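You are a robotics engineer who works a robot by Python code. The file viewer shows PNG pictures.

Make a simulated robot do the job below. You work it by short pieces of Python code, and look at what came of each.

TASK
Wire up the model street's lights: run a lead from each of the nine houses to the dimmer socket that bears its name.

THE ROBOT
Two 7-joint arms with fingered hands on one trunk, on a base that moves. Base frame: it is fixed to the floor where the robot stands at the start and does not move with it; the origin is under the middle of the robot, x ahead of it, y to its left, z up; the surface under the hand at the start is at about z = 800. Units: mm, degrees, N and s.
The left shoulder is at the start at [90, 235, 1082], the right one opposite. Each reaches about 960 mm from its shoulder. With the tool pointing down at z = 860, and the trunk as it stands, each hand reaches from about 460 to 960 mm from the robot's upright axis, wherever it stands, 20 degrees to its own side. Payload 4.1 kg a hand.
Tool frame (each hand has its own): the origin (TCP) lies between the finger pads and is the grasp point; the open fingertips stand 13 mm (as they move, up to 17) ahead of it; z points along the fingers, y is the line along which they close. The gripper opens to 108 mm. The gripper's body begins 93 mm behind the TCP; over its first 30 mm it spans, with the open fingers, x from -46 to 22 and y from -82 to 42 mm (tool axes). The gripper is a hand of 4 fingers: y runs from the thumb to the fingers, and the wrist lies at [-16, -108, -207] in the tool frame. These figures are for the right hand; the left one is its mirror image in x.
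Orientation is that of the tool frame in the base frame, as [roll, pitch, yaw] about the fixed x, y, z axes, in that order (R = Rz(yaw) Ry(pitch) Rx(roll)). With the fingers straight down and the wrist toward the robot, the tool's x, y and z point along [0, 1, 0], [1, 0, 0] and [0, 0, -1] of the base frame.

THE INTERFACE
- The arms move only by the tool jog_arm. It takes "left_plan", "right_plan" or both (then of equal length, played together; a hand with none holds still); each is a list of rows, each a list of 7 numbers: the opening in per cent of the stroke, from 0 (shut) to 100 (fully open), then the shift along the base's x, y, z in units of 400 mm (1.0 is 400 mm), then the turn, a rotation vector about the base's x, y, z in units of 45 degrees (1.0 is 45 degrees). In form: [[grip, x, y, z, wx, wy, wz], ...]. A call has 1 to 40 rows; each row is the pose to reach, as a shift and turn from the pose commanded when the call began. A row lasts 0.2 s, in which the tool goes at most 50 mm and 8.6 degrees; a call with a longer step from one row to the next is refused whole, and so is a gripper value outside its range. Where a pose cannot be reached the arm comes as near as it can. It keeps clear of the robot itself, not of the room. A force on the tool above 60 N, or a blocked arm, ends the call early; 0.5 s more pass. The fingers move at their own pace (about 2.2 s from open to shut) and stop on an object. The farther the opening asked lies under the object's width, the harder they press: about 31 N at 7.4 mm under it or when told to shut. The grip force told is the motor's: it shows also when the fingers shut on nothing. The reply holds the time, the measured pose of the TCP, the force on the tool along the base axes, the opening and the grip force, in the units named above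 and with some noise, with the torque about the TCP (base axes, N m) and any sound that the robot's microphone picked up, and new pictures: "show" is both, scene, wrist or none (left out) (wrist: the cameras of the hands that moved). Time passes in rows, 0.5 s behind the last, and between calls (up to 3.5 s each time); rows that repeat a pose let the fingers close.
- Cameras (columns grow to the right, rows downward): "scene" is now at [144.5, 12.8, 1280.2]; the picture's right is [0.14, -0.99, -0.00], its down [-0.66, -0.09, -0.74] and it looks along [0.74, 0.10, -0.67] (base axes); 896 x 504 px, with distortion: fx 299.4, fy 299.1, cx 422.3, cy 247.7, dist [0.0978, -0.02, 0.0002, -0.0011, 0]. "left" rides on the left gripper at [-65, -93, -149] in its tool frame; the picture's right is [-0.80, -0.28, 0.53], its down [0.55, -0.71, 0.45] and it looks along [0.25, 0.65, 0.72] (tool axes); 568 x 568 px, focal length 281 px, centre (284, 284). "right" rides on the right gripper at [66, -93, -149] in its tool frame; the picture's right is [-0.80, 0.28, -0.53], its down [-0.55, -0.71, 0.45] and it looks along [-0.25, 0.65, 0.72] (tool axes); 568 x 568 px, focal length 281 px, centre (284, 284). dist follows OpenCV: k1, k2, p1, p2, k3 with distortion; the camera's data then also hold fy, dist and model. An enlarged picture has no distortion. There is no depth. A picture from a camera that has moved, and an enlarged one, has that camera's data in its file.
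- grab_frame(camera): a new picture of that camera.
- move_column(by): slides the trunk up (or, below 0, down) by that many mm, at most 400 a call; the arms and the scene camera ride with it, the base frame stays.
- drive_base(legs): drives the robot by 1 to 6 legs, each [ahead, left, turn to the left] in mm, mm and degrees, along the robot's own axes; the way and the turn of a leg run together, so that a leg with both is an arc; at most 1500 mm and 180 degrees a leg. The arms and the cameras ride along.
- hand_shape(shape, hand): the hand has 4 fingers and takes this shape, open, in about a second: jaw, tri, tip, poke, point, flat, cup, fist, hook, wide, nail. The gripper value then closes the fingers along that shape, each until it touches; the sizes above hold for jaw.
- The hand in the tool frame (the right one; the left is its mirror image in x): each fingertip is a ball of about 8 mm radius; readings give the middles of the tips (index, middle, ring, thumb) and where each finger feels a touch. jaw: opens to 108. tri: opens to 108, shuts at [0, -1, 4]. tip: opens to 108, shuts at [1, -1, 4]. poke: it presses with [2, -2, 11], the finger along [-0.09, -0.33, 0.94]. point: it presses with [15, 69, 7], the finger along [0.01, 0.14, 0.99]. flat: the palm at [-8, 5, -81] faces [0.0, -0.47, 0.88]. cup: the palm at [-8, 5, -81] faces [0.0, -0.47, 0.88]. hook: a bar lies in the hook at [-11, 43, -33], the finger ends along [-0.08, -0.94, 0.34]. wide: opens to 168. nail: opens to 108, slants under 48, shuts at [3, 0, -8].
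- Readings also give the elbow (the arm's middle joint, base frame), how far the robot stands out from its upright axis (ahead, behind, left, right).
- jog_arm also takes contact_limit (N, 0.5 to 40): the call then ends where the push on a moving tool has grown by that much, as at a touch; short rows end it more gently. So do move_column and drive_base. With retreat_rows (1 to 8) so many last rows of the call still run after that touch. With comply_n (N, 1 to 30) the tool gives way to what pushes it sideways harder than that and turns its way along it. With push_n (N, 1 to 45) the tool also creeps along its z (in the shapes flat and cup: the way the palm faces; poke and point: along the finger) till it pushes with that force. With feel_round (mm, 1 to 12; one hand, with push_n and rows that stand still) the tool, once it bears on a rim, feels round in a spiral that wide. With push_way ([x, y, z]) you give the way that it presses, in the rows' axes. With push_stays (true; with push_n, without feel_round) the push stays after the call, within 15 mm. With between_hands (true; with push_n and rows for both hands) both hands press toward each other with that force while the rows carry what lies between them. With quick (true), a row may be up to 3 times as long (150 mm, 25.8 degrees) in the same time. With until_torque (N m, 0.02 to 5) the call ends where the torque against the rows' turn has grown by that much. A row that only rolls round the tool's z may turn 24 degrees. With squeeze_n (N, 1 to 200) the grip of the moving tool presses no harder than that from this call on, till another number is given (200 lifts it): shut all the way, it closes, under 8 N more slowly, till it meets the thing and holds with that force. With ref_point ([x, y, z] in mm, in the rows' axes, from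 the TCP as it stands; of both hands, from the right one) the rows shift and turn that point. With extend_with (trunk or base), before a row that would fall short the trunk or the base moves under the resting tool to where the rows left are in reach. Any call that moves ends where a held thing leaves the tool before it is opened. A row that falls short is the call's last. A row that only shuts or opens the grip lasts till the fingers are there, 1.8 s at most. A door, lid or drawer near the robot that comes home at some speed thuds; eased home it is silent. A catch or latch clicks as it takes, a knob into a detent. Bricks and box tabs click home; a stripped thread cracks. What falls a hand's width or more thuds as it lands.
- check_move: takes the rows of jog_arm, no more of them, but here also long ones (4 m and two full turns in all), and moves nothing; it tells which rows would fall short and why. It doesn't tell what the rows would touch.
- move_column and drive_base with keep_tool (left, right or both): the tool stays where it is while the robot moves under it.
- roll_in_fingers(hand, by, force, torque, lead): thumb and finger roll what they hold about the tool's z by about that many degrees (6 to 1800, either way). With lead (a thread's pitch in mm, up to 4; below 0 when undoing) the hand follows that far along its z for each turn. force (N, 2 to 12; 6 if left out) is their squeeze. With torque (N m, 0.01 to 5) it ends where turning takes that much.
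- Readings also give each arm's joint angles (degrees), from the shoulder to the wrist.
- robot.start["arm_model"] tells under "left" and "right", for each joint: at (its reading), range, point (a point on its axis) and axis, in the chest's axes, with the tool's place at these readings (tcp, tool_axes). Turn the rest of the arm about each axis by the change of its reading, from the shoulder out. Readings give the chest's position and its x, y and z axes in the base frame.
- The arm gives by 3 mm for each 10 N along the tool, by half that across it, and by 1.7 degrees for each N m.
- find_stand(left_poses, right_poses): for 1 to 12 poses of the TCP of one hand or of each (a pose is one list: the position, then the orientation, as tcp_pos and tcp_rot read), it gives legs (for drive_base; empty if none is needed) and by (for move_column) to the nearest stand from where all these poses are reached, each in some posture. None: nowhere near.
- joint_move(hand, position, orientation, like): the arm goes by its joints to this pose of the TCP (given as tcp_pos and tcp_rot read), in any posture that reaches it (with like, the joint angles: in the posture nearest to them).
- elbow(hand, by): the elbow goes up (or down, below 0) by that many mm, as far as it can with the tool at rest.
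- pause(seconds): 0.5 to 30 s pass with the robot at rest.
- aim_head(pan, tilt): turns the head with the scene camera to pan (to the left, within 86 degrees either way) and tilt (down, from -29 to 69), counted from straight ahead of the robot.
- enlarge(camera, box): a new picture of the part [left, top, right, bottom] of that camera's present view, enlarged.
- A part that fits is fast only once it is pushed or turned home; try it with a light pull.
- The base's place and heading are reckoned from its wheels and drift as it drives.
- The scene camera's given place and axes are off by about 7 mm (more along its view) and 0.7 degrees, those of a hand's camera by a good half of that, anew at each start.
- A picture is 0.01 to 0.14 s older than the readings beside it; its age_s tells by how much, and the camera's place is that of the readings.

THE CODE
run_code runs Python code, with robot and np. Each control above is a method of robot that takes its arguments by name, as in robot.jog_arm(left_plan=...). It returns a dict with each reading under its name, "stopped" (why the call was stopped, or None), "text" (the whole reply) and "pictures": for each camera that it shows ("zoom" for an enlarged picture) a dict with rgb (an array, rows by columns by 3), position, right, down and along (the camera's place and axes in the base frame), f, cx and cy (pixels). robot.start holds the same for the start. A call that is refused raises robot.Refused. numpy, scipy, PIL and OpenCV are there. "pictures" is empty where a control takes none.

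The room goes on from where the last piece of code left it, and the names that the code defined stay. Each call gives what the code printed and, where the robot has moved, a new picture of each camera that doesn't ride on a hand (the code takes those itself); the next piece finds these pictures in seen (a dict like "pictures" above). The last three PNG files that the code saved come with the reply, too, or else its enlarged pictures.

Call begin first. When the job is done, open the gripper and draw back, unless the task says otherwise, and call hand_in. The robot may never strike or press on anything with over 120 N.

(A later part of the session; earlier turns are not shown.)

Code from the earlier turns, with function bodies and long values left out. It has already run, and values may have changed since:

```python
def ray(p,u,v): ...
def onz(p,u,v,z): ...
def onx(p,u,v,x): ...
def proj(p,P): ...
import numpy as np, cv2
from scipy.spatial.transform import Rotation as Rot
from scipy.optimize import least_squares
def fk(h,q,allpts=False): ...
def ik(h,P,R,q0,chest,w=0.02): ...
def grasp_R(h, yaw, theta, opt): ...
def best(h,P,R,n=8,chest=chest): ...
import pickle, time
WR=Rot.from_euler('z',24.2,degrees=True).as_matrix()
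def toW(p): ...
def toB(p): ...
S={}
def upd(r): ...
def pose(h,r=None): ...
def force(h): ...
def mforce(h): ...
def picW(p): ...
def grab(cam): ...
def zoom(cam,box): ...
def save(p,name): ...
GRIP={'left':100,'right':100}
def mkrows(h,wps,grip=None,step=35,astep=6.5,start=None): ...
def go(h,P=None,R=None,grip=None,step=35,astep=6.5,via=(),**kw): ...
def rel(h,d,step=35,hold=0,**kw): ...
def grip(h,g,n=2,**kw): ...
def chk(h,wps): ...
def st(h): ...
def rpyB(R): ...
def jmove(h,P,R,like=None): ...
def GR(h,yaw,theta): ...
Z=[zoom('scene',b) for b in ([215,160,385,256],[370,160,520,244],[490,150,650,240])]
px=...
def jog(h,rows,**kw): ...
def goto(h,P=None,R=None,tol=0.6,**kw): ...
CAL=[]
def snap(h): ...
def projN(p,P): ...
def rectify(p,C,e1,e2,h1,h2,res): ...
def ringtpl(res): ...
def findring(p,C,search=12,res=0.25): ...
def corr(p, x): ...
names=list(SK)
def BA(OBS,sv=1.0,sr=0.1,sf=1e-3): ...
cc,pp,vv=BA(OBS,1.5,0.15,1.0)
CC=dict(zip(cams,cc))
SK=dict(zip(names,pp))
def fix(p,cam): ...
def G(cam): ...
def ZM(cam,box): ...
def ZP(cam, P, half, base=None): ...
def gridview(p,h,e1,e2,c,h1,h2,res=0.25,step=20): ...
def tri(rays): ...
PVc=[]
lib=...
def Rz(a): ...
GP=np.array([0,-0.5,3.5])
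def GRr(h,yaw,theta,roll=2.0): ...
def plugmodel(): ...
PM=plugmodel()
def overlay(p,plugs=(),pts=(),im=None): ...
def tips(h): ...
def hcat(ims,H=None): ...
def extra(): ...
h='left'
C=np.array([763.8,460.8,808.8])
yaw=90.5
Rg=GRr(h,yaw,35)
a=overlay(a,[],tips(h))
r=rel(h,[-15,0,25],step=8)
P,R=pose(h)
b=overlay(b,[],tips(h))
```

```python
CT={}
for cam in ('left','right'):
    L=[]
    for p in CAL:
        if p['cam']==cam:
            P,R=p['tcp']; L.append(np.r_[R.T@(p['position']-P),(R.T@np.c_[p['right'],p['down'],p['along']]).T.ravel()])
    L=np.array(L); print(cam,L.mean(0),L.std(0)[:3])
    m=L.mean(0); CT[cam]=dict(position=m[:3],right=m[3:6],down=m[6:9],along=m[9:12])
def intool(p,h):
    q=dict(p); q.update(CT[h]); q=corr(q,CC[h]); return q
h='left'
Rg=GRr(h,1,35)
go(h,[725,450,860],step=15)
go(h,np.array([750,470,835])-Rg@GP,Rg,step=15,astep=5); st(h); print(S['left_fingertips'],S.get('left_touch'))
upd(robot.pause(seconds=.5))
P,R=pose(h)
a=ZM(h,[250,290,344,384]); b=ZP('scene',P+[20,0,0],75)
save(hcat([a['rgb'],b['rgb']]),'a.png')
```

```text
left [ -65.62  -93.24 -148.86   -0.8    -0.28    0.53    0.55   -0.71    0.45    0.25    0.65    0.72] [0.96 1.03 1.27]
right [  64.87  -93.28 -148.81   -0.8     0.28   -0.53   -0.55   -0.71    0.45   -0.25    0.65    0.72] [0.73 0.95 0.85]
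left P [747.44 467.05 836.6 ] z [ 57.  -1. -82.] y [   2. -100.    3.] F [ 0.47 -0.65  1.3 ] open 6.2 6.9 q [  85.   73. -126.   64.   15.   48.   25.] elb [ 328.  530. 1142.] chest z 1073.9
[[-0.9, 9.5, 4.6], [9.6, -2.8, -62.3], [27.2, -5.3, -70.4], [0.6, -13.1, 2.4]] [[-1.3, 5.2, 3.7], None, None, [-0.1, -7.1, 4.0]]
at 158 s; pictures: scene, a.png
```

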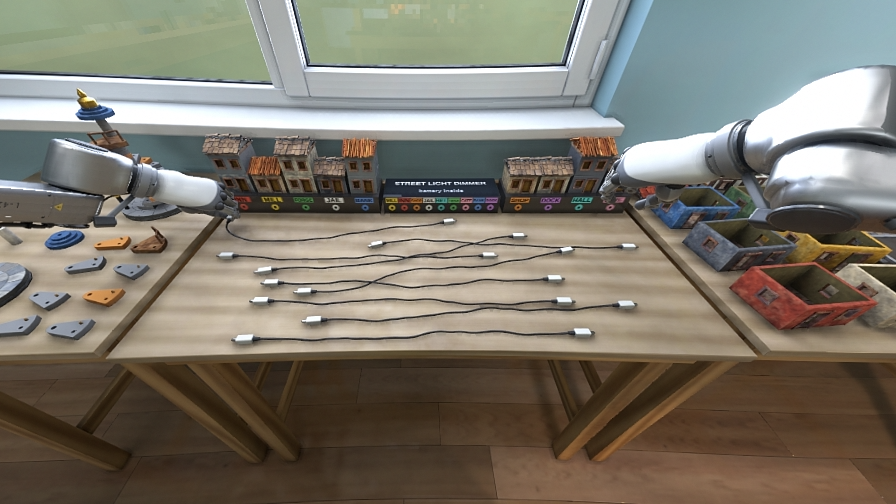

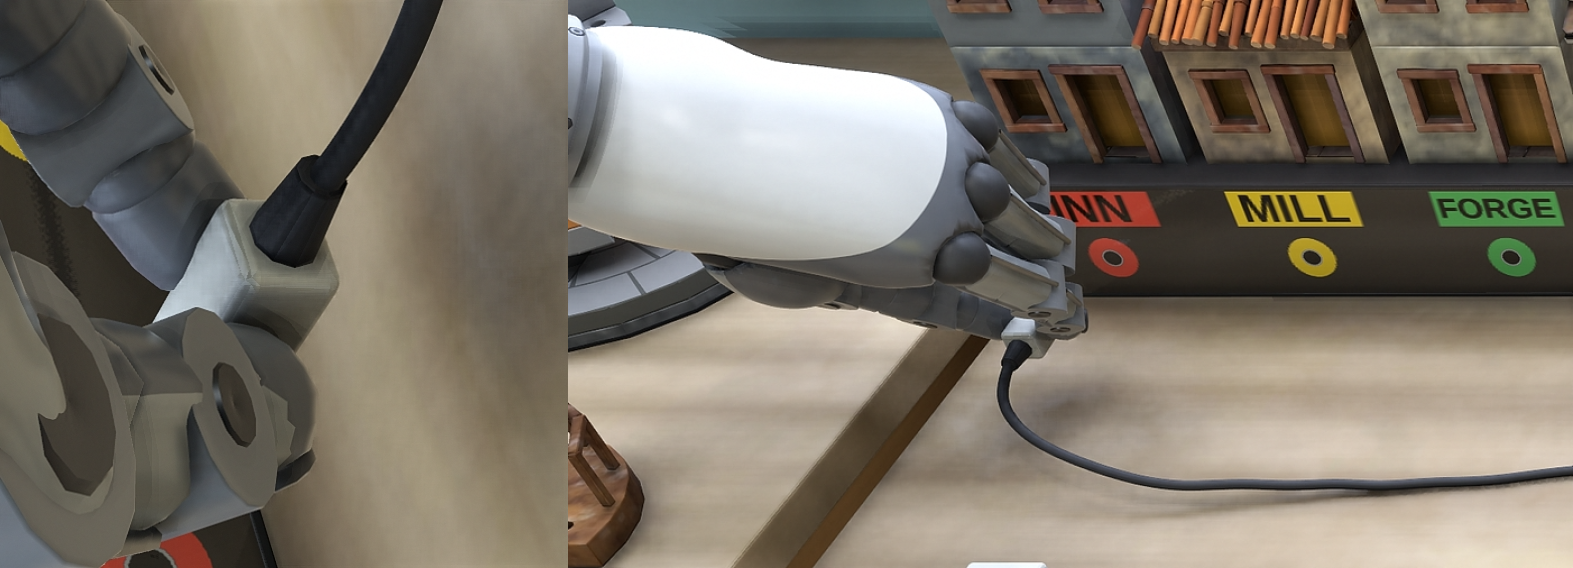

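```python
CT['left']['position']=np.array([-65.3,-93.2,-148.9]); CT['right']['position']=np.array([65.3,-93.2,-148.9])
lib=r'''
from scipy.ndimage import map_coordinates, gaussian_filter
from scipy.optimize import minimize
def faceyaw(n): return -0.1 if n in('hSHOP','hDOCK','hHALL','hGATE') else 1.0
def lab_geom(n): return (15.5 if n[0]=='d' else 28),10.0,-Rz(faceyaw(n))[:,1]
LRES=0.25
def findlabel(p,n,search=5):
    C=SK[n]+[0,0,21]; h1,h2,e1=lab_geom(n)
    if (C-p['position'])@p['along']<30: return None
    H,Wd=p['rgb'].shape[:2]
    for a in(-1,1):
        for b in(-1,1):
            uv=projN(p,C+a*h1*e1+[0,0,b*h2])
            if not(2<uv[0]<Wd-2 and 2<uv[1]<H-2): return None
    im=rectify(p,C,e1,[0,0,-1],h1+search,h2+search,LRES).astype(np.float32)
    d=C-p['position']; L=np.linalg.norm(d); mm=L/p['f']
    t=cv2.GaussianBlur(TPL[n],(0,0),sigmaX=max(.3,0.6*mm*L/abs(d[0]))/LRES,sigmaY=max(.3,0.6*mm)/LRES)
    m=cv2.matchTemplate(im,t,cv2.TM_CCOEFF_NORMED)
    j,i=np.unravel_index(m.argmax(),m.shape)
    if min(i,j)==0 or max(i,j)==m.shape[0]-1: return None
    di=0.5*(m[j,i-1]-m[j,i+1])/(m[j,i-1]-2*m[j,i]+m[j,i+1]); dj=0.5*(m[j-1,i]-m[j+1,i])/(m[j-1,i]-2*m[j,i]+m[j+1,i])
    Q=C+e1*((i+di)*LRES-search)+np.array([0,0,-((j+dj)*LRES-search)])
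    return projN(p,Q),float(m[j,i]),Q,C
def locate(pics,thr=0.9,maxd=700,verbose=False):
    A=[];b=[];used=[]
    for p in pics:
        for n in names:
            L=np.linalg.norm(SK[n]-p['position'])
            if L>maxd: continue
            f=findlabel(p,n)
            if not f or f[1]<thr: continue
            o,d=ray(p,*f[0]); sig=np.hypot(0.12,0.25*L/p['f'])
            M=(np.eye(3)-np.outer(d,d))/sig; A.append(M); b.append(M@(f[3]-o)); used.append((n,round(f[1],2)))
    w=np.ones(len(A)); x=np.zeros(3)
    for it in range(5):
        x=np.linalg.lstsq(np.vstack([a*k for a,k in zip(A,w)]+[np.eye(3)/0.8]),np.concatenate([c*k for c,k in zip(b,w)]+[np.zeros(3)]),rcond=None)[0]
        e=np.array([np.linalg.norm(a@x-c) for a,c in zip(A,b)]); w=1/np.sqrt(1+(e/2)**2)
    if verbose: print('loc',x,[(u[0],u[1],round(float(k),1)) for u,k in zip(used,e)])
    return x,len(used)
DIM=dict(L=13.,a=5.5,r=1.0,r0=4.0,r1=2.8,lc=10.,rp=2.75,lp=9.5)
def segd(o,d,tmax,A,B):
    # min distance of rays (o + t d, t<tmax) to the segment AB
    s=np.linspace(0,1,8)[:,None]; Q=A+(B-A)*s-o
    t=np.minimum(d@Q.T,tmax[:,None])
    return np.linalg.norm(d[:,None,:]*t[...,None]-Q[None],axis=2).min(1)
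def fingercaps(h,P,R):
    m=1 if h=='right' else -1
    ch=[[(0,12,4),(0,22,-9),8.8],[(0,22,-9),(3,31,-34),9.5],[(3,31,-34),(9,30,-85),10],[(0,-14,3),(0,-27,-16),9.0],[(0,-27,-16),(-1,-28,-17),12.5],[(0,-27,-16),(-3,-40,-52),11],[(-10,0,-36),(-10,33,-36),10],[(-28,0,-42),(-28,33,-42),10]]
    return [(P+R@(np.array(a)*[m,1,1]),P+R@(np.array(b)*[m,1,1]),r) for a,b,r in ch]
def samples(o,D=None):
    # outline points and outward normals of the plug, in its own frame, seen from o
    D=D or DIM; L,a,r=D['L'],D['a'],D['r']; Pts=[];Ns=[];K=[]
    hb=np.array([L-r,a-r,a-r]); v=-o/np.linalg.norm(o)
    for ax in range(3):
        i,j=[k for k in range(3) if k!=ax]
        for si in(-1,1):
            for sj in(-1,1):
                fi=si*o[i]>hb[i]; fj=sj*o[j]>hb[j]
                if fi==fj: continue
                for t in np.linspace(-1,1,16 if ax==0 else 7)*hb[ax]*0.92:
                    q=np.zeros(3);q[ax]=t;q[i]=si*hb[i];q[j]=sj*hb[j]
                    n=np.cross(np.eye(3)[ax],q-o);n/=np.linalg.norm(n)
                    if n[i]*si+n[j]*sj<0:n=-n
                    Pts.append(q+r*n);Ns.append(n);K.append(0)
    n0=np.cross([1,0,0],v);n0/=np.linalg.norm(n0);n1=np.cross([1,0,0],n0)
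    if n1@v>0:n1=-n1
    for s in(-1,1):
        for t in np.linspace(.1,.92,8):
            Pts.append(np.array([-L-t*D['lc'],0,0])+s*n0*(D['r0']+(D['r1']-D['r0'])*t));Ns.append(s*n0);K.append(1)
        for t in np.linspace(.1,.75,6):
            Pts.append(np.array([L+t*D['lp'],0,0])+s*n0*D['rp']);Ns.append(s*n0);K.append(2)
    def circ(x,rad,angs,k,sg):
        for an in np.radians(angs):
            e=np.cos(an)*n1*sg+np.sin(an)*n0; tg=np.cross([1,0,0],e); n=np.cross(tg,v); n/=np.linalg.norm(n)
            Pts.append(np.array([x,0,0])+rad*e);Ns.append(n);K.append(k)
    if o[0]<-L: circ(-L-0.02,D['r0'],np.linspace(-70,70,8),3,1)
    circ(L+D['lp'],1.5,[-40,-15,15,40],4,1 if o[0]<L else -1)
    Pts=np.array(Pts);Ns=np.array(Ns);K=np.array(K)
    d=Pts-o;T=np.linalg.norm(d,axis=1);d/=T[:,None]
    hb=np.array([L,a,a])-0.1
    with np.errstate(divide='ignore'):
        t1=(-hb-o)/d;t2=(hb-o)/d
    tn=np.minimum(t1,t2).max(1);tf=np.maximum(t1,t2).min(1)
    ok=~((K>0)&(tn<tf)&(tn<T-0.3))
    ok&=~((K==0)&(segd(o,d,T+50,np.array([-L-1.5,0,0]),np.array([-L-9,0,0]))<4.2))
    ok&=~((K==0)&(segd(o,d,T,np.array([L+1.5,0,0]),np.array([L+8,0,0]))<3))
    return Pts[ok],Ns[ok],K[ok]
def prep(p,C,sig):
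    pm=p['f']/((C-p['position'])@p['along'])
    im=np.sqrt(p['rgb'].astype(np.float32)+8)*16
    s=max(0.8,sig*pm); g=cv2.GaussianBlur(im,(0,0),s)
    return cv2.Sobel(g,cv2.CV_32F,1,0,ksize=3)/8*s*2.5,cv2.Sobel(g,cv2.CV_32F,0,1,ksize=3)/8*s*2.5
def edgeval(gx,gy,uv,n2):
    u=(uv[...,0]-.5).astype(np.float32);v=(uv[...,1]-.5).astype(np.float32)
    a=cv2.remap(gx,u,v,cv2.INTER_LINEAR);b=cv2.remap(gy,u,v,cv2.INTER_LINEAR)
    return np.linalg.norm(a*n2[...,0,None]+b*n2[...,1,None],axis=-1)
def visamp(p,C,R,caps,D=None):
    Pt,Nn,K=samples(R.T@(p['position']-C),D); Wp=Pt@R.T+C
    d=Wp-p['position'];T=np.linalg.norm(d,axis=1);d/=T[:,None];ok=np.ones(len(T),bool)
    for A,B,r in caps: ok&=segd(p['position'],d,T-2.0,A,B)>r
    Pt,Nn,K,Wp=Pt[ok],Nn[ok],K[ok],Wp[ok]
    n2=projN(p,Wp+0.1*Nn@R.T)-projN(p,Wp); n2/=np.linalg.norm(n2,axis=1)[:,None]+1e-9
    return Pt,n2,K
def fitplug(views,C,R,caps=(),sig=(2,2,2,4,4,4),prior=None,coarse=True,seed=0,D=None):
    # sig: spread of the start pose in the plug's frame (mm, degrees)
    sig=np.array(sig,float); C0,R0=np.array(C,float),R
    def mk(x): return C0+R0@x[:3],R0@Rot.from_rotvec(np.radians(x[3:])).as_matrix()
    x=np.zeros(6); rg=np.random.default_rng(seed)
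    if coarse:
        cur=sig.copy(); 
        for blur,N,its in((0.7,3000,2),(0.4,1500,2),(0.25,1000,2)):
            Gs=[prep(p,C0,blur) for p in views]
            for it in range(its):
                Cx,Rx=mk(x); SM=[visamp(p,Cx,Rx,caps,D) for p in views]
                X=x+rg.normal(size=(N,6))*cur; X[0]=x
                Cs=C0+X[:,:3]@R0.T; Rs=R0@Rot.from_rotvec(np.radians(X[:,3:])).as_matrix()
                sc=np.zeros(N)
                for p,(gx,gy),(Pt,n2,K) in zip(views,Gs,SM):
                    if len(Pt)<3: continue
                    Wp=np.einsum('nij,kj->nki',Rs,Pt)+Cs[:,None]
                    e=edgeval(gx,gy,projN(p,Wp),n2[None]); sc+=(e/(e+40)).sum(1)
                sc-=0.15*((X/sig)**2).sum(1)
                if prior is not None: sc-=0.5*np.array([(prior(c,r)**2).sum() for c,r in zip(Cs,Rs)])
                o=np.argsort(-sc)[:12]; x=X[o[:3]].mean(0) if blur<0.3 else X[o[0]]; cur=np.maximum(X[o].std(0),cur*0.45)
    Gs=[prep(p,C0,0.15) for p in views]
    for rng_ in(0.9,0.6,0.5,0.4):
        Cx,Rx=mk(x); ob=[]
        for p,(gx,gy) in zip(views,Gs):
            Pt,n2,K=visamp(p,Cx,Rx,caps,D)
            if len(Pt)<3: continue
            pm=p['f']/((Cx-p['position'])@p['along']); t=np.linspace(-1,1,31)*max(rng_*pm,2)
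            uv=projN(p,Pt@Rx.T+Cx); e=edgeval(gx,gy,uv[:,None]+t[None,:,None]*n2[:,None],n2[:,None])
            i=(e*np.exp(-0.5*(t/t[-1])**2)).argmax(1); ev=e[np.arange(len(i)),i]; ok=(i>0)&(i<30)&(ev>10)
            ob.append((p,Pt[ok],n2[ok],(uv+t[i][:,None]*n2)[ok],np.sqrt(ev/(ev+30))[ok]/pm,len(Pt),K[ok]))
        def f(x):
            Cx,Rx=mk(x); r=[((projN(p,Pt@Rx.T+Cx)-m)*n2).sum(1)*w/0.2 for p,Pt,n2,m,w,_,_ in ob]
            r=[np.sign(a)*np.sqrt(np.log1p(a*a)) for a in r]
            return np.concatenate(r+[x/sig]+([prior(Cx,Rx)] if prior else []))
        x=least_squares(f,x,method='lm',diff_step=None).x
    Cx,Rx=mk(x); q=[]
    for p,Pt,n2,m,w,n,K in ob:
        pm=p['f']/((Cx-p['position'])@p['along']); e=((projN(p,Pt@Rx.T+Cx)-m)*n2).sum(1)/pm
        q.append((int((abs(e)<max(0.25,0.7/pm)).sum()),n))
    return Cx,Rx,q,ob
def showfit(views,C,R,caps=(),size=420,half=30,pts=()):
    ims=[]
    for p in views:
        pm=p['f']/((C-p['position'])@p['along']); u=projN(p,C); k=size/(2*half*pm)
        M=np.array([[k,0,size/2-k*(u[0]-.5)],[0,k,size/2-k*(u[1]-.5)]])
        im=cv2.warpAffine(p['rgb'],M,(size,size),flags=cv2.INTER_CUBIC)
        im=(255*(im/255.)**0.75).astype(np.uint8)
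        Pt,n2,K=visamp(p,C,R,caps)
        for w in (projN(p,Pt@R.T+C)-u)*k+size/2: cv2.circle(im,(int(w[0]*8),int(w[1]*8)),9,(255,0,255),-1,cv2.LINE_AA,3)
        for Q in pts:
            w=(projN(p,Q)-u)*k+size/2; cv2.circle(im,(int(w[0]*8),int(w[1]*8)),24,(0,255,0),1,cv2.LINE_AA,3)
        ims.append(im)
    return np.concatenate(ims,1)
def ypr(R): return Rot.from_matrix(R).as_euler('ZYX',degrees=True)
'''
open('lib5.py','w').write(lib); exec(lib)
TPL={}
for n,(i,u,v) in px.items():
    p=fix(Z[i],'scene'); f=findring(p,SK[n],search=4)
    h1,h2,e1=lab_geom(n)
    TPL[n]=rectify(p,f[2]+[0,0,21],e1,[0,0,-1],h1,h2,LRES).astype(np.float32)
save(np.concatenate([TPL[n] for n in names[:14]],1).astype(np.uint8)[:,700:],'b.png')
for k in (0,3,6,10,12,15):
    p=fix(CAL[k],CAL[k]['cam']); locate([p],verbose=True); print('   BA',vv[k,:3])
t0=time.time()
Cx,Rx,q,ob=fitplug(PVc,np.array([765,459,810.]),Rz(93)); print(Cx,ypr(Rx),q,time.time()-t0)
for p,Pt,n2,m,w,n,K in ob:
    pm=p['f']/((Cx-p['position'])@p['along']); e=-((projN(p,Pt@Rx.T+Cx)-m)*n2).sum(1)/pm
    print([(k,round(float(np.median(e[K==k])),2)) for k in range(5) if (K==k).any()])
save(showfit(PVc,Cx,Rx),'a.png')
```

```text
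loc [ 0.08 -0.25 -0.81] [('dJAIL', 0.91, 0.5), ('dGATE', 0.91, 0.0), ('dBANK', 0.92, 0.4)]
   BA [ 0.05 -0.24 -1.11]
loc [-0.42  0.94  0.57] [('hFORGE', 0.92, 1.6), ('dMILL', 0.94, 0.4), ('dJAIL', 0.97, 0.2), ('dHALL', 0.96, 0.4)]
   BA [-0.5   0.93  0.39]
loc [-0.27 -0.52 -0.26] [('dSHOP', 0.96, 0.0), ('dJAIL', 0.97, 0.1), ('dHALL', 0.97, 0.1), ('dFORGE', 0.94, 0.2), ('dGATE', 0.93, 0.2), ('dBANK', 0.95, 0.1), ('dDOCK', 0.95, 0.2)]
   BA [-0.28 -0.48 -0.44]
loc [0. 0. 0.] []
   BA [ 1.09  0.97 -0.31]
loc [ 0.32 -0.68  0.71] [('hBANK', 0.95, 0.5)]
   BA [ 0.41 -0.73  0.64]
loc [-0.15  1.14 -0.65] [('dJAIL', 0.9, 0.7)]
   BA [-0.78  1.17 -0.58]
[763.67 460.56 809.17] [90.62  0.44 -1.41] [(83, 86), (70, 78), (67, 78)] 1.352193832397461
[(0, 0.11), (1, -0.04), (2, -0.07), (3, -0.08), (4, -0.06)]
[(0, 0.14), (1, -0.19), (2, -0.03), (4, 0.16)]
[(0, -0.02), (1, -0.19), (2, -0.17), (4, 0.1)]
at 158 s; pictures: b.png, a.png
```

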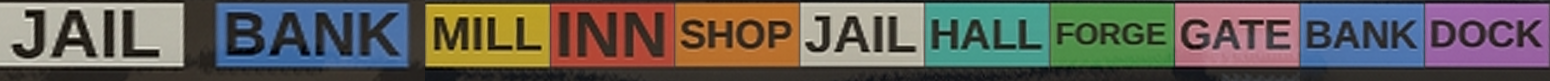

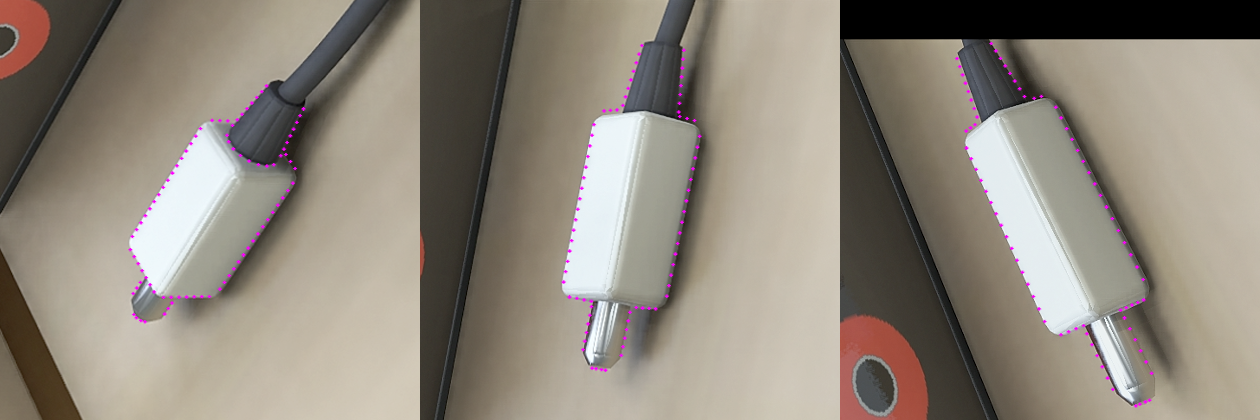

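```python
DIM.update(r=0.8,r0=3.9,r1=2.6,rp=2.7)
lib=r'''
USED=set()
def locate(pics,thr=0.82,maxd=900,verbose=False):
    A=[];b=[];used=[]
    for p in pics:
        for n in names:
            L=np.linalg.norm(SK[n]-p['position'])
            if L>maxd or L/p['f']>(1.6 if p.get('cam')!='scene' else 3): continue
            fs=[]
            f=findlabel(p,n)
            if f and f[1]>thr: fs.append((f[0],f[1],f[3],n))
            if n not in USED:
                f=findring(p,SK[n],search=5)
                if f and f[1]>0.93: fs.append((f[0],f[1],SK[n],n+'o'))
            for uv,s,C,nm in fs:
                o,d=ray(p,*uv); sig=np.hypot(0.12,0.25*L/p['f'])
                M=(np.eye(3)-np.outer(d,d))/sig; A.append(M); b.append(M@(C-o)); used.append((nm,round(s,2)))
    w=np.ones(len(A)); x=np.zeros(3); e=[]
    for it in range(5):
        x=np.linalg.lstsq(np.vstack([a*k for a,k in zip(A,w)]+[np.eye(3)/0.8]),np.concatenate([c*k for c,k in zip(b,w)]+[np.zeros(3)]),rcond=None)[0]
        e=np.array([np.linalg.norm(a@x-c) for a,c in zip(A,b)]); w=1/np.sqrt(1+(e/2)**2)
    if verbose: print('loc',x,[(u[0],u[1],round(float(k),1)) for u,k in zip(used,e)])
    return x,int((e<2.5).sum())
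def view(cam,P,half=47,verbose=False):
    full=G(cam); z=ZP(cam,P,half,base=full)
    z['position']=full['position'].copy()
    x,n=locate([full,z],verbose=verbose)
    z['position']=full['position']+x; full['position']=z['position']; z['n']=n; z['full']=full
    return z
def handpose(z,h):
    # true pose of the hand from its located camera
    q=intool(z,h); R=np.c_[z['right'],z['down'],z['along']]@np.c_[q['right'],q['down'],q['along']].T
    return z['position']-R@q['position'],R
OTH={'left':'right','right':'left'}
INH={}
def nominal(h,theta=35):
    Rg=GRr(h,0,theta); return np.array([0,-1.3,3.5])+Rg.T@np.array([0,0,-3.]),Rg.T
def measure(h,second=True,coarse=True,name='a.png',target=None,verbose=False,sig=(2,1.2,1.5,5,6,4)):
    P,R=pose(h); c,r=INH[h]; C=P+R@c
    vs=[view(h,C+R@r@np.array([-8,0,0]),verbose=verbose)]
    if second: vs.append(view(OTH[h] if second is True else second,C+R@r@np.array([8,0,0]),47 if second!='scene' else 75,verbose=verbose))
    P2,R2=handpose(vs[0],h); caps=fingercaps(h,P2,R2)
    Cx,Rx,q,ob=fitplug(vs,P2+R2@c,R2@r,caps,sig=sig,coarse=coarse)
    INH[h]=(R2.T@(Cx-P2),R2.T@Rx)
    tip=Cx+Rx[:,0]*22.5
    print('fit',q,'marks',[v['n'] for v in vs],'in hand',INH[h][0],ypr(nominal(h)[1].T@INH[h][1]),'| C',Cx,'ypr',ypr(Rx),'' if target is None else f'tip-socket {tip-SK[target]}')
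    if name: save(showfit(vs,Cx,Rx,caps,pts=[] if target is None else [SK[target]]),name)
    global LASTV; LASTV=vs
    return Cx,Rx,P2,R2
'''
open('lib6.py','w').write(lib); exec(lib)
go('right',[650,-200,930],GR('right',0,35))
go('right',[720,130,890],GR('right',0,35)); st('right')
INH['left']=nominal('left')
upd(robot.pause(seconds=.5))
Cx,Rx,P2,R2=measure('left',target='hINN',verbose=True); print(P2,pose('left')[0])
```

```text
right P [718.58 133.03 886.5 ] z [ 57.  -1. -82.] y [  1. 100.  -0.] F [-1.16 -0.14  0.4 ] open 26.3 0.1 q [ 81.  28. -75.  93.  54. -46.  -7.] elb [ 470. -288. 1057.] chest z 1075.9
loc [-0.84 -0.78  1.07] [('hJAIL', 0.89, 1.0), ('hJAILo', 0.96, 0.3)]
loc [-0.9   1.44  0.84] [('hMILL', 0.9, 1.9), ('dMILL', 0.96, 1.1), ('dMILLo', 0.98, 1.5), ('dINN', 0.95, 1.1), ('dINNo', 0.98, 1.6), ('dSHOPo', 0.97, 1.7), ('hINN', 0.91, 4.7), ('hINNo', 0.95, 5.4)]
fit [(45, 54), (39, 50)] marks [2, 6] in hand [-1.91 -2.28  4.5 ] [ 0.79 -0.54  1.83] | C [749.61 469.1  831.84] ypr [ 2.11 -0.69  2.09] tip-socket [-37.22  -0.68  10.1 ]
[748.63 466.94 836.68] [748.49 468.66 837.6 ]
at 163 s; pictures: scene, a.png
```

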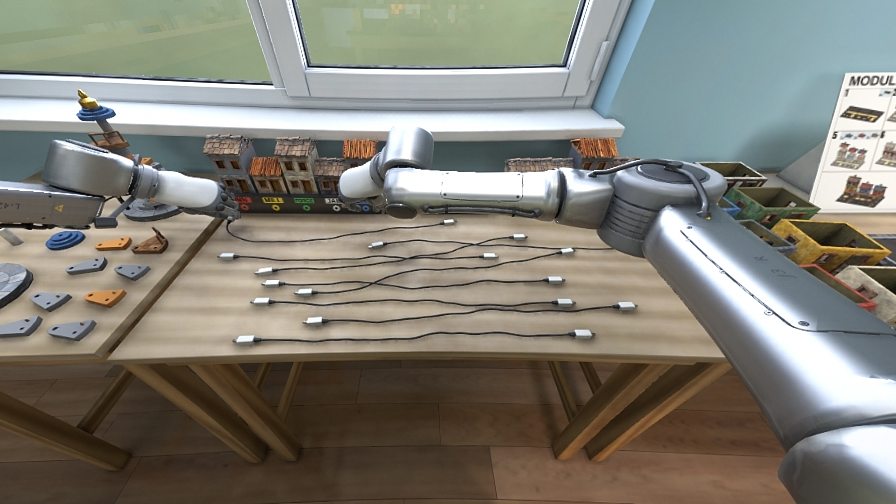

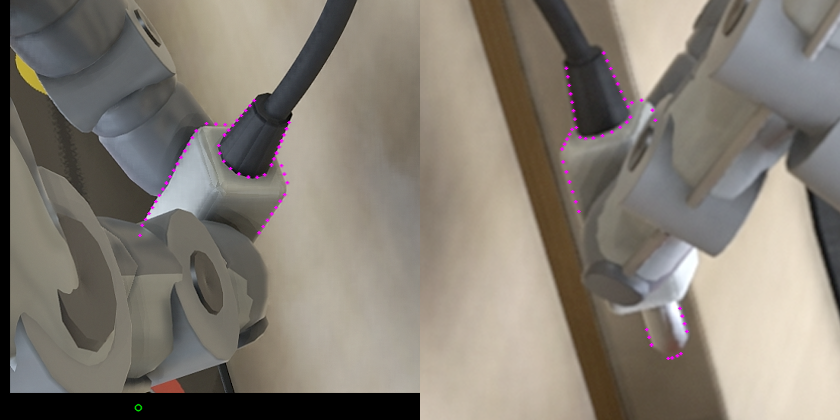

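```python
lib=r'''
def locate(pics,thr=0.82,maxd=900,verbose=False):
    A=[];b=[];used=[]
    for p in pics:
        for n in names:
            L=np.linalg.norm(SK[n]-p['position'])
            if L>maxd or L/p['f']>(1.6 if p.get('cam')!='scene' else 3): continue
            fs=[]
            f=findlabel(p,n)
            if f and f[1]>thr: fs.append((f[0],f[1],f[3],n))
            if n not in USED:
                f=findring(p,SK[n],search=5)
                if f and f[1]>0.93: fs.append((f[0],f[1],SK[n],n+'o'))
            for uv,s,C,nm in fs:
                o,d=ray(p,*uv); sig=np.hypot(0.12,0.2*L/p['f'])
                M=(np.eye(3)-np.outer(d,d))/sig
                Jr=np.cross(np.eye(3),d*L).T*np.pi/180
                A.append(np.c_[M,M@Jr]); b.append(M@(C-o)); used.append((nm,round(s,2)))
    w=np.ones(len(A)); x=np.zeros(6); e=np.array([])
    for it in range(5):
        x=np.linalg.lstsq(np.vstack([a*k for a,k in zip(A,w)]+[np.diag([1/.8]*3+[1/.06]*3)]),np.concatenate([c*k for c,k in zip(b,w)]+[np.zeros(6)]),rcond=None)[0]
        e=np.array([np.linalg.norm(a@x-c) for a,c in zip(A,b)]); w=1/np.sqrt(1+(e/2)**2)
    if verbose: print('loc',x,[(u[0],u[1],round(float(k),1)) for u,k in zip(used,e)])
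    return x,int((e<2.5).sum())
def view(cam,P,half=47,verbose=False):
    full=G(cam); z=ZP(cam,P,half,base=full)
    for k in ('position','right','down','along'): z[k]=full[k].copy()
    x,n=locate([full,z],verbose=verbose); Q=Rot.from_rotvec(np.radians(x[3:])).as_matrix()
    full['position']=full['position']+x[:3]
    for k in ('right','down','along'): full[k]=Q@full[k]
    for k in ('position','right','down','along'): z[k]=full[k].copy()
    z['n']=n; z['full']=full
    return z
def delta(h,d,Q=None,ref=None,step=10,astep=3,**kw):
    # shift d and turn Q about the point ref (given from the TCP), relative to the commanded pose
    d=np.array(d,float); rv=np.zeros(3) if Q is None else Rot.from_matrix(Q).as_rotvec()
    ref=np.zeros(3) if ref is None else np.array(ref)
    n=max(1,int(np.ceil(max(np.linalg.norm(d)/step,np.degrees(np.linalg.norm(rv))/astep))))
    rows=[]
    for i in range(1,n+1):
        s=i/n; t=d*s+ref-Rot.from_rotvec(rv*s).as_matrix()@ref
        rows.append([float(x) for x in [GRIP[h],*(WR@t/400),*(WR@np.degrees(rv*s)/45)]])
    return jog(h,rows+[rows[-1]],**kw)
def align(h,n,gap,M,dz=0,dy=0,turn=True,**kw):
    Cx,Rx,P2,R2=M; ax=Rz(faceyaw(n))[:,0]; tip=Cx+Rx[:,0]*22.5
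    c=np.cross(Rx[:,0],ax); Q=Rot.from_rotvec(c/np.linalg.norm(c)*np.arcsin(np.linalg.norm(c))).as_matrix()
    return delta(h,SK[n]-ax*gap+[0,dy,dz]-tip,Q if turn else None,tip-P2,**kw)
'''
open('lib7.py','w').write(lib); exec(lib)
h='left'
M=measure(h,target='hINN',verbose=True)
align(h,'hINN',4,M,contact_limit=3); st(h)
M=measure(h,target='hINN',verbose=True)
```

```text
loc [-0.71 -0.62  0.89 -0.03 -0.01 -0.04] [('hJAIL', 0.89, 0.9), ('hJAILo', 0.96, 0.3)]
loc [-0.79  1.2   0.38  0.15  0.   -0.02] [('hMILL', 0.9, 0.8), ('dMILL', 0.96, 0.4), ('dMILLo', 0.98, 0.8), ('dINN', 0.95, 0.3), ('dINNo', 0.98, 0.6), ('dSHOPo', 0.97, 0.3), ('hINN', 0.91, 0.1), ('hINNo', 0.95, 0.7)]
fit [(49, 52), (36, 50)] marks [2, 8] in hand [-1.52 -3.64  3.3 ] [ 4.32 -3.    1.53] | C [749.3  470.51 832.9 ] ypr [ 5.59 -3.18  1.74] tip-socket [-37.65   2.08  12.14]
left P [781.18 466.25 827.7 ] z [ 53.  -6. -85.] y [  -5. -100.    3.] F [ 0.39  0.37 -0.6 ] open 5.4 6.8 q [  80.   62. -125.   42.   15.   63.   29.] elb [ 371.  491. 1102.] chest z 1079.0
loc [-0.14 -0.06  0.22 -0.01 -0.   -0.01] [('hJAIL', 0.89, 0.6), ('hJAILo', 0.95, 0.4)]
loc [-0.82  1.18  0.31  0.13  0.01 -0.02] [('hMILL', 0.9, 1.4), ('dMILL', 0.95, 0.4), ('dMILLo', 0.98, 0.7), ('dINN', 0.94, 0.3), ('dINNo', 0.98, 0.6), ('dSHOPo', 0.97, 0.4), ('hMILLo', 0.98, 0.5)]
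fit [(51, 53), (49, 53)] marks [2, 7] in hand [-1.64 -1.97  5.23] [ 0.86 -0.91  2.84] | C [782.41 467.43 822.59] ypr [-2.31  2.01  3.04] tip-socket [-4.43 -4.09 -0.21]
at 166 s; pictures: scene, a.png
```

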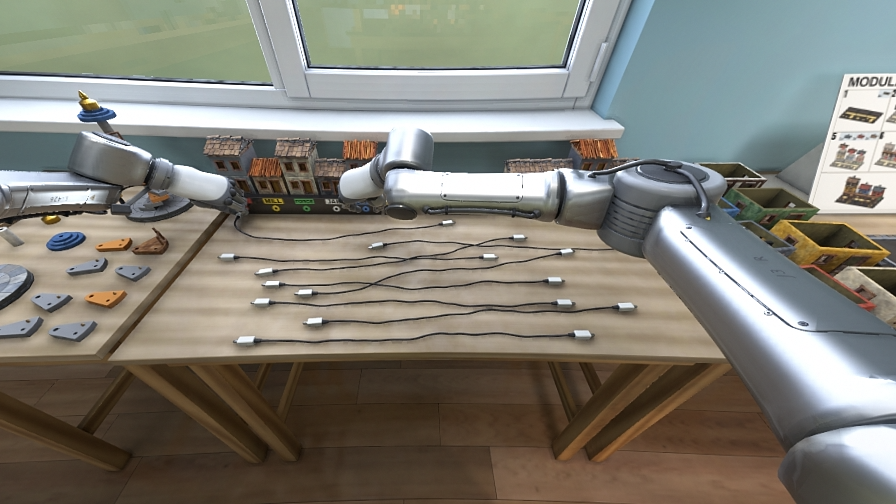

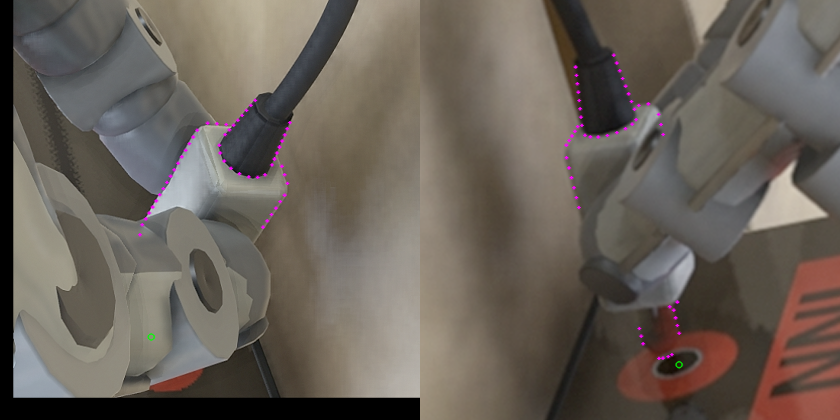

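```python
lib=r'''
def fitscore(vs,C,R,caps):
    s=0
    for p in vs:
        gx,gy=prep(p,C,0.15); Pt,n2,K=visamp(p,C,R,caps)
        if len(Pt)<3: continue
        e=edgeval(gx,gy,projN(p,Pt@R.T+C)[None],n2[None])[0]; s+=(e/(e+30)).mean()
    return s
def bestfit(vs,C,R,caps,sig,prior=None,n=3):
    out=[]
    for k in range(n+1):
        Cx,Rx,q,ob=fitplug(vs,C,R,caps,sig=sig,coarse=k>0,seed=k,prior=None)
        out.append((fitscore(vs,Cx,Rx,caps),Cx,Rx,q))
    out.sort(key=lambda a:-a[0])
    Cx,Rx,q,ob=fitplug(vs,out[0][1],out[0][2],caps,sig=np.array(sig)*0.3,coarse=True,seed=9)
    out.append((fitscore(vs,Cx,Rx,caps),Cx,Rx,q)); out.sort(key=lambda a:-a[0])
    return out
def measure(h,second=True,name='a.png',target=None,verbose=False,sig=(2,1.2,1.5,5,6,3)):
    P,R=pose(h); c,r=INH[h]; C=P+R@c
    vs=[view(h,C+R@r@np.array([-8,0,0]),verbose=verbose)]
    if second: vs.append(view(OTH[h] if second is True else second,C+R@r@np.array([8,0,0]),47 if second!='scene' else 75,verbose=verbose))
    P2,R2=handpose(vs[0],h); caps=fingercaps(h,P2,R2)
    out=bestfit(vs,P2+R2@c,R2@r,caps,sig)
    s,Cx,Rx,q=out[0]
    INH[h]=(R2.T@(Cx-P2),R2.T@Rx)
    tip=Cx+Rx[:,0]*22.5
    alt=[(round(float(s-o[0]),2),round(float(np.linalg.norm(o[1]+o[2][:,0]*22.5-tip)),1)) for o in out[1:3]]
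    print(f'fit {s:.2f}',q,alt,'marks',[v['n'] for v in vs],'in hand',INH[h][0],ypr(nominal(h)[1].T@INH[h][1]),'| ypr',ypr(Rx),f'C {Cx}' if target is None else f'tip-socket {tip-SK[target]}')
    if name: save(showfit(vs,Cx,Rx,caps,pts=[] if target is None else [SK[target]]),name)
    global LASTV; LASTV=vs
    return Cx,Rx,P2,R2
'''
open('lib8.py','w').write(lib); exec(lib)
t0=time.time()
M=measure(h,target='hINN'); print(time.time()-t0)
align(h,'hINN',3,M,contact_limit=3); st(h)
M=measure(h,target='hINN')
```

```text
fit 1.11 [(46, 53), (47, 52)] [(0.0, 0.0), (0.0, 0.0)] marks [2, 7] in hand [-1.66 -1.95  5.22] [ 0.78 -0.92  3.88] | ypr [-2.4   2.    4.08] tip-socket [-4.46 -4.15 -0.2 ]
10.013693571090698
left P [782.83 467.48 827.5 ] z [ 55.  -3. -83.] y [   0. -100.    4.] F [ 0.07  0.41 -0.2 ] open 5.4 6.7 q [  80.   65. -123.   48.   14.   56.   29.] elb [ 361.  503. 1108.] chest z 1079.0
fit 1.10 [(47, 53), (38, 50)] [(0.0, 0.0), (0.01, 1.0)] marks [3, 8] in hand [-1.4  -2.01  5.32] [ 0.83 -1.02  2.77] | ypr [0.96 0.36 2.74] tip-socket [-3.01 -0.34  0.24]
at 167 s; pictures: scene, a.png
```

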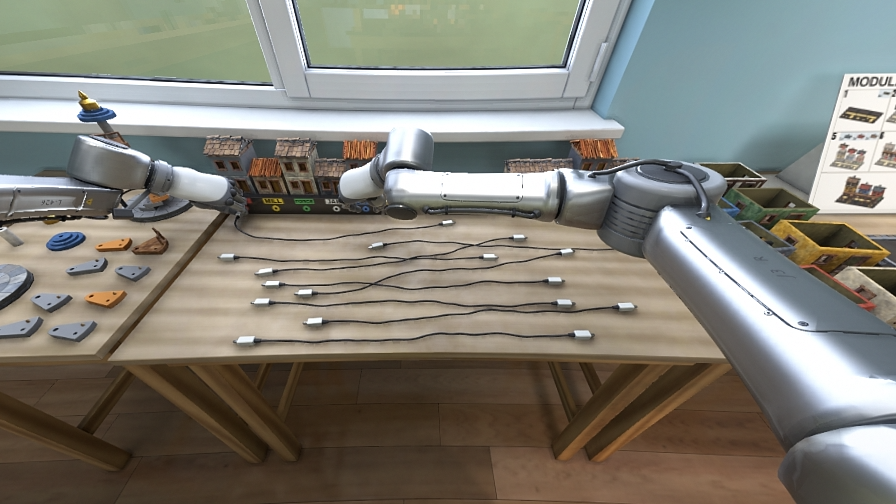

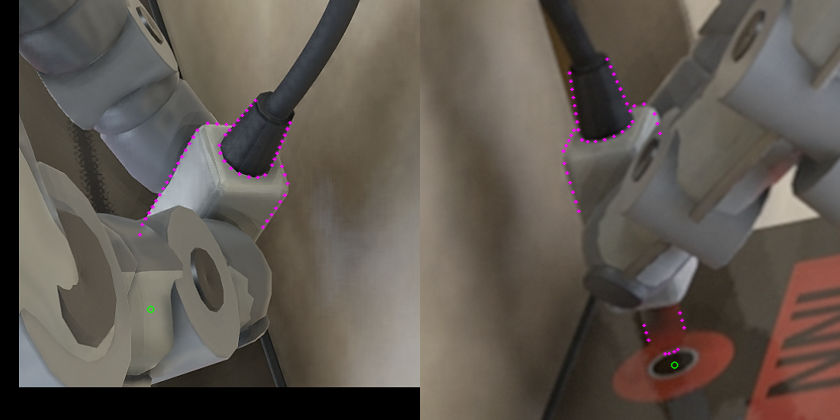

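```python
ax=Rz(1)[:,0]
for i in range(6):
    r=rel(h,ax*2+([0,0.3,-0.2] if i==0 else 0),step=2,hold=3); print(i,pose(h)[0],mforce(h),S['left_opening'],S['left_finger_force'])
    if np.linalg.norm(mforce(h))>5: break
M=measure(h,target='hINN')
```

```text
0 [784.91 467.97 827.4 ] [-0.04 -0.39  0.09] 5.4 6.4
1 [786.57 468.   828.  ] [-0.25 -0.09  0.24] 5.4 6.3
2 [789.19 469.45 827.4 ] [-2.32  0.58  0.4 ] 6.0 12.4
3 [790.23 468.1  827.1 ] [-2.83  1.    0.72] 4.5 14.8
4 [792.04 469.92 825.3 ] [-3.69  0.51  0.24] 5.7 14.4
5 [793.8  469.46 826.6 ] [-5.6   1.47  1.09] 5.3 15.9
fit 1.02 [(42, 54), (36, 47)] [(0.0, 0.1), (0.0, 0.8)] marks [3, 8] in hand [-2.47 -1.47  3.76] [ 4.68 -0.48  5.82] | ypr [4.81 0.94 6.01] tip-socket [ 5.67  1.23 -0.3 ]
at 175 s; pictures: scene, a.png
```

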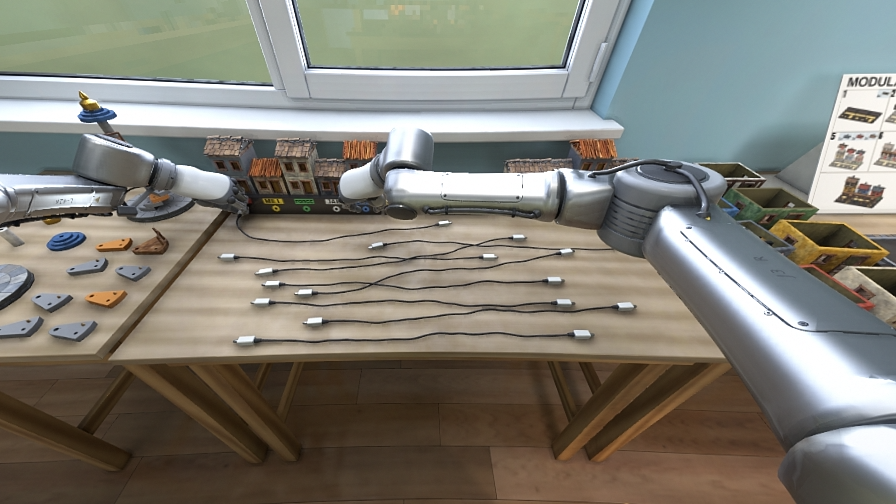

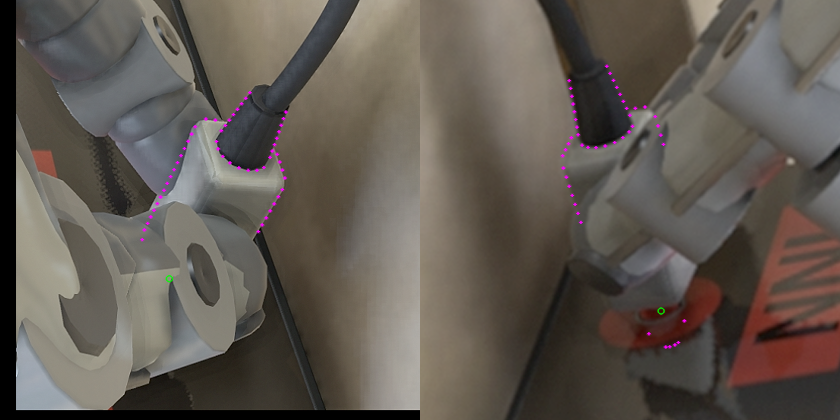

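```python
_vis=visamp
def facex(y): return np.interp(y,[-490,-250,-177,87,159,471],[820.4,820.8,820.4,815.9,814.8,809.3])
def visamp(p,C,R,caps,D=None):
    Pt,n2,K=_vis(p,C,R,caps,D); Wp=Pt@R.T+C
    ok=(Wp[:,0]<facex(Wp[:,1])-1.0)|(K==0)|(K==1)|(K==3)
    return Pt[ok],n2[ok],K[ok]
for i in range(6):
    r=rel(h,ax*1.5,step=2,hold=3); print(i,pose(h)[0],mforce(h),S['left_opening'],S['left_finger_force'])
    if np.linalg.norm(mforce(h))>10: break
print(r['text'][-400:])
M=measure(h,target='hINN')
```

```text
0 [796.13 469.51 826.7 ] [-5.76  0.92  0.51] 6.1 15.2
  ! heard: snap
1 [796.99 470.22 826.2 ] [-6.02  0.35 -0.43] 5.0 14.7
2 [796.88 468.51 826.4 ] [-8.72  1.02 -0.37] 5.5 15.3
3 [797.11 468.52 826.3 ] [-10.23   0.94   0.78] 5.5 14.7
-45.3, -6.9]
right_elbow: [671.9, -281.7, 1059.9]
left joints allow a turn about the tool's z of: [10.0, -60.0]
trunk travel left (down, up): [-583.0, 357.0]
robot x, y, heading: [122.8, -210.5, 24.2]
stands out: [818.0, 289.0, 668.0, 344.0]
chest position: [127.7, -210.6, 1079.7]
chest axes: [[0.9118, 0.4107, -0.0037], [-0.4107, 0.9118, -0.002], [0.0025, 0.0033, 1.0]]
head pan, tilt: [-0.1, 42.1]
fit 1.01 [(42, 57), (30, 43)] [(0.0, 0.1), (0.0, 0.0)] marks [4, 8] in hand [-3.34 -0.76  3.18] [ 2.72 -0.03  6.06] | ypr [2.6  1.14 6.11] tip-socket [ 9.49  0.8  -0.91]
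at 181 s; pictures: scene, a.png
```

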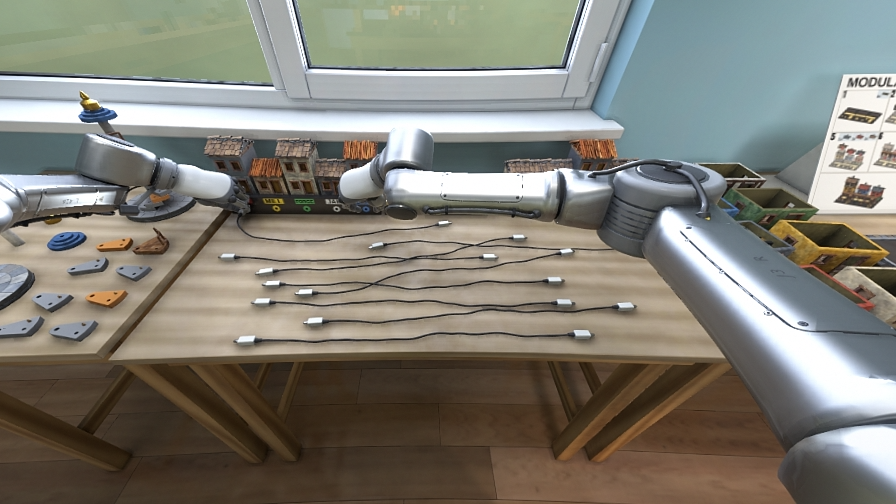

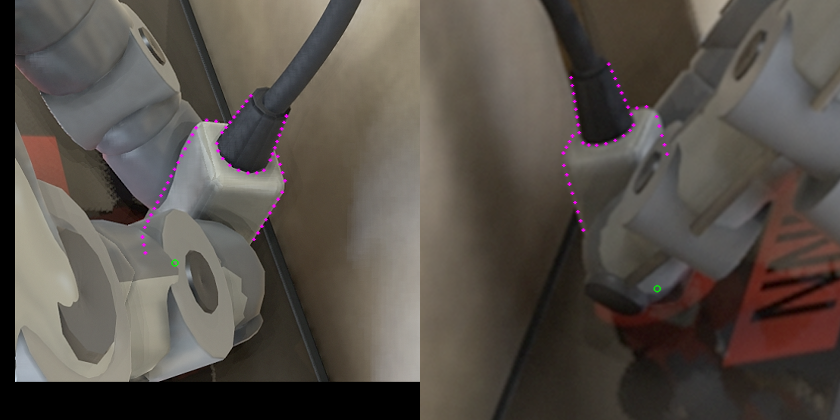

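```python
for i in range(6):
    r=rel(h,-ax*(3 if i==0 else 1),step=2,hold=2); print(i,pose(h)[0],mforce(h),S['left_opening'],S['left_finger_force'])
    if mforce(h)[0]>1.0: break
grip(h,19,n=3); st(h); print(S.get('left_touch'))
rel(h,[-14,0,20],step=6,contact_limit=3); rel(h,[-40,0,50]); st(h)
USED.add('hINN')
a=ZP('right',SK['hINN'],47); b=ZP('scene',SK['hINN'],75)
Cs=SK['hINN']-ax*13
save(showfit([a,b],Cs,Rz(1)),'a.png')
```

```text
0 [797.64 469.71 825.9 ] [-4.55  1.3  -1.36] 5.8 15.3
1 [796.43 468.72 826.6 ] [-1.06  1.15 -0.3 ] 5.0 13.5
2 [796.45 468.27 826.3 ] [-0.14  0.7  -0.52] 7.0 6.9
3 [796.06 470.09 826.9 ] [ 1.72  0.6  -0.71] 4.6 6.7
left P [795.44 469.93 827.  ] z [ 56.  -3. -83.] y [  -0. -100.    4.] F [-0.59 -0.83  0.4 ] open 19.8 0.0 q [  78.   62. -123.   42.   16.   60.   30.] elb [ 377.  492. 1095.] chest z 1078.8
[[-1.7, 5.5, 3.7], None, None, [-0.3, -6.0, 3.9]]
left P [740.24 469.08 896.5 ] z [ 56.  -3. -83.] y [   0. -100.    4.] F [ 0.43 -0.74  0.6 ] open 19.8 0.1 q [  89.   76. -123.   64.    6.   52.   34.] elb [ 308.  536. 1172.] chest z 1078.7
at 190 s; pictures: scene, a.png
```

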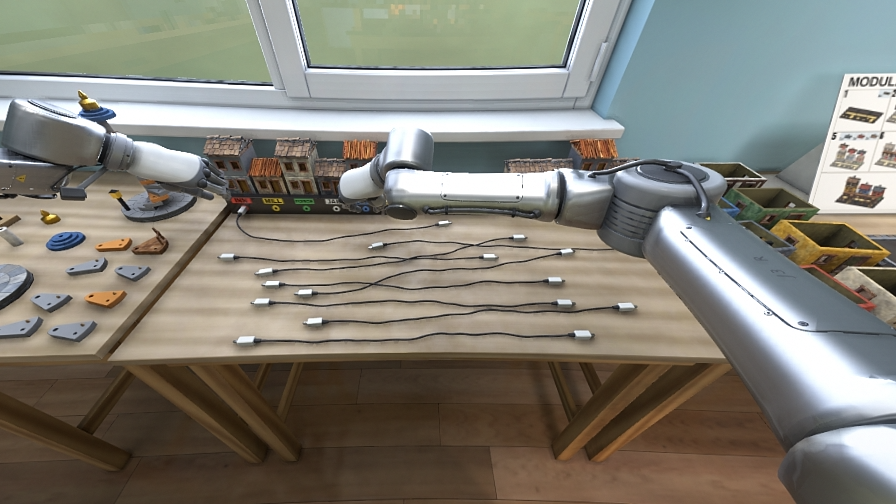

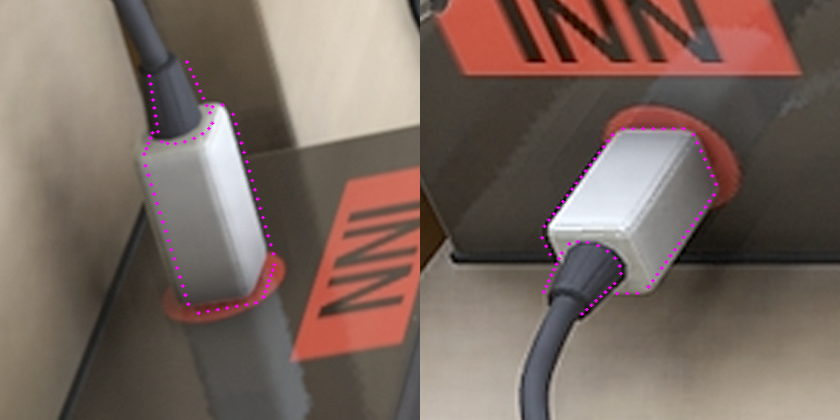

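```python
lib=r'''
ZP0=809.0
def findplug(u,v,yaw,name='a.png',sc=None):
    sc=sc or G('scene'); C=onz(sc,u,v,ZP0)
    return refind(C,yaw,name)
def refind(C,yaw,name='a.png',sig=(2.5,2.5,0.2,1,1,12)):
    z=view('scene',C,75)
    out=bestfit([z],C,Rz(yaw),(),sig,n=4); s,Cx,Rx,q=out[0]
    print(f'plug {Cx} ypr {ypr(Rx)} score {s:.2f}',q,z['n'])
    if name: save(showfit([z],Cx,Rx,half=45),name)
    return Cx,Rx
def ok(h,wps):
    t=chk(h,wps); g=t.startswith('every row is in reach')
    if not g: print(t.split('fingertips')[0])
    return g
'''
open('lib9.py','w').write(lib); exec(lib)
go('left',[690,380,910],GR('left',0,35))
go('right',[680,-250,930],GR('right',-45,35),grip=20); st('right')
C,R=findplug(444,223,-85)
```

```text
right P [ 678.62 -250.82  929.4 ] z [ 41. -40. -82.] y [70. 71.  1.] F [-0.27  0.12 -0.4 ] open 18.4 0.0 q [ 66.  69. -66. 124.  40. -66.  24.] elb [ 328. -538. 1084.] chest z 1075.9
plug [768.65 -48.54 808.97] ypr [-76.15   1.74  -0.25] score 0.59 [(78, 90)] 35
at 194 s; pictures: scene, a.png
```

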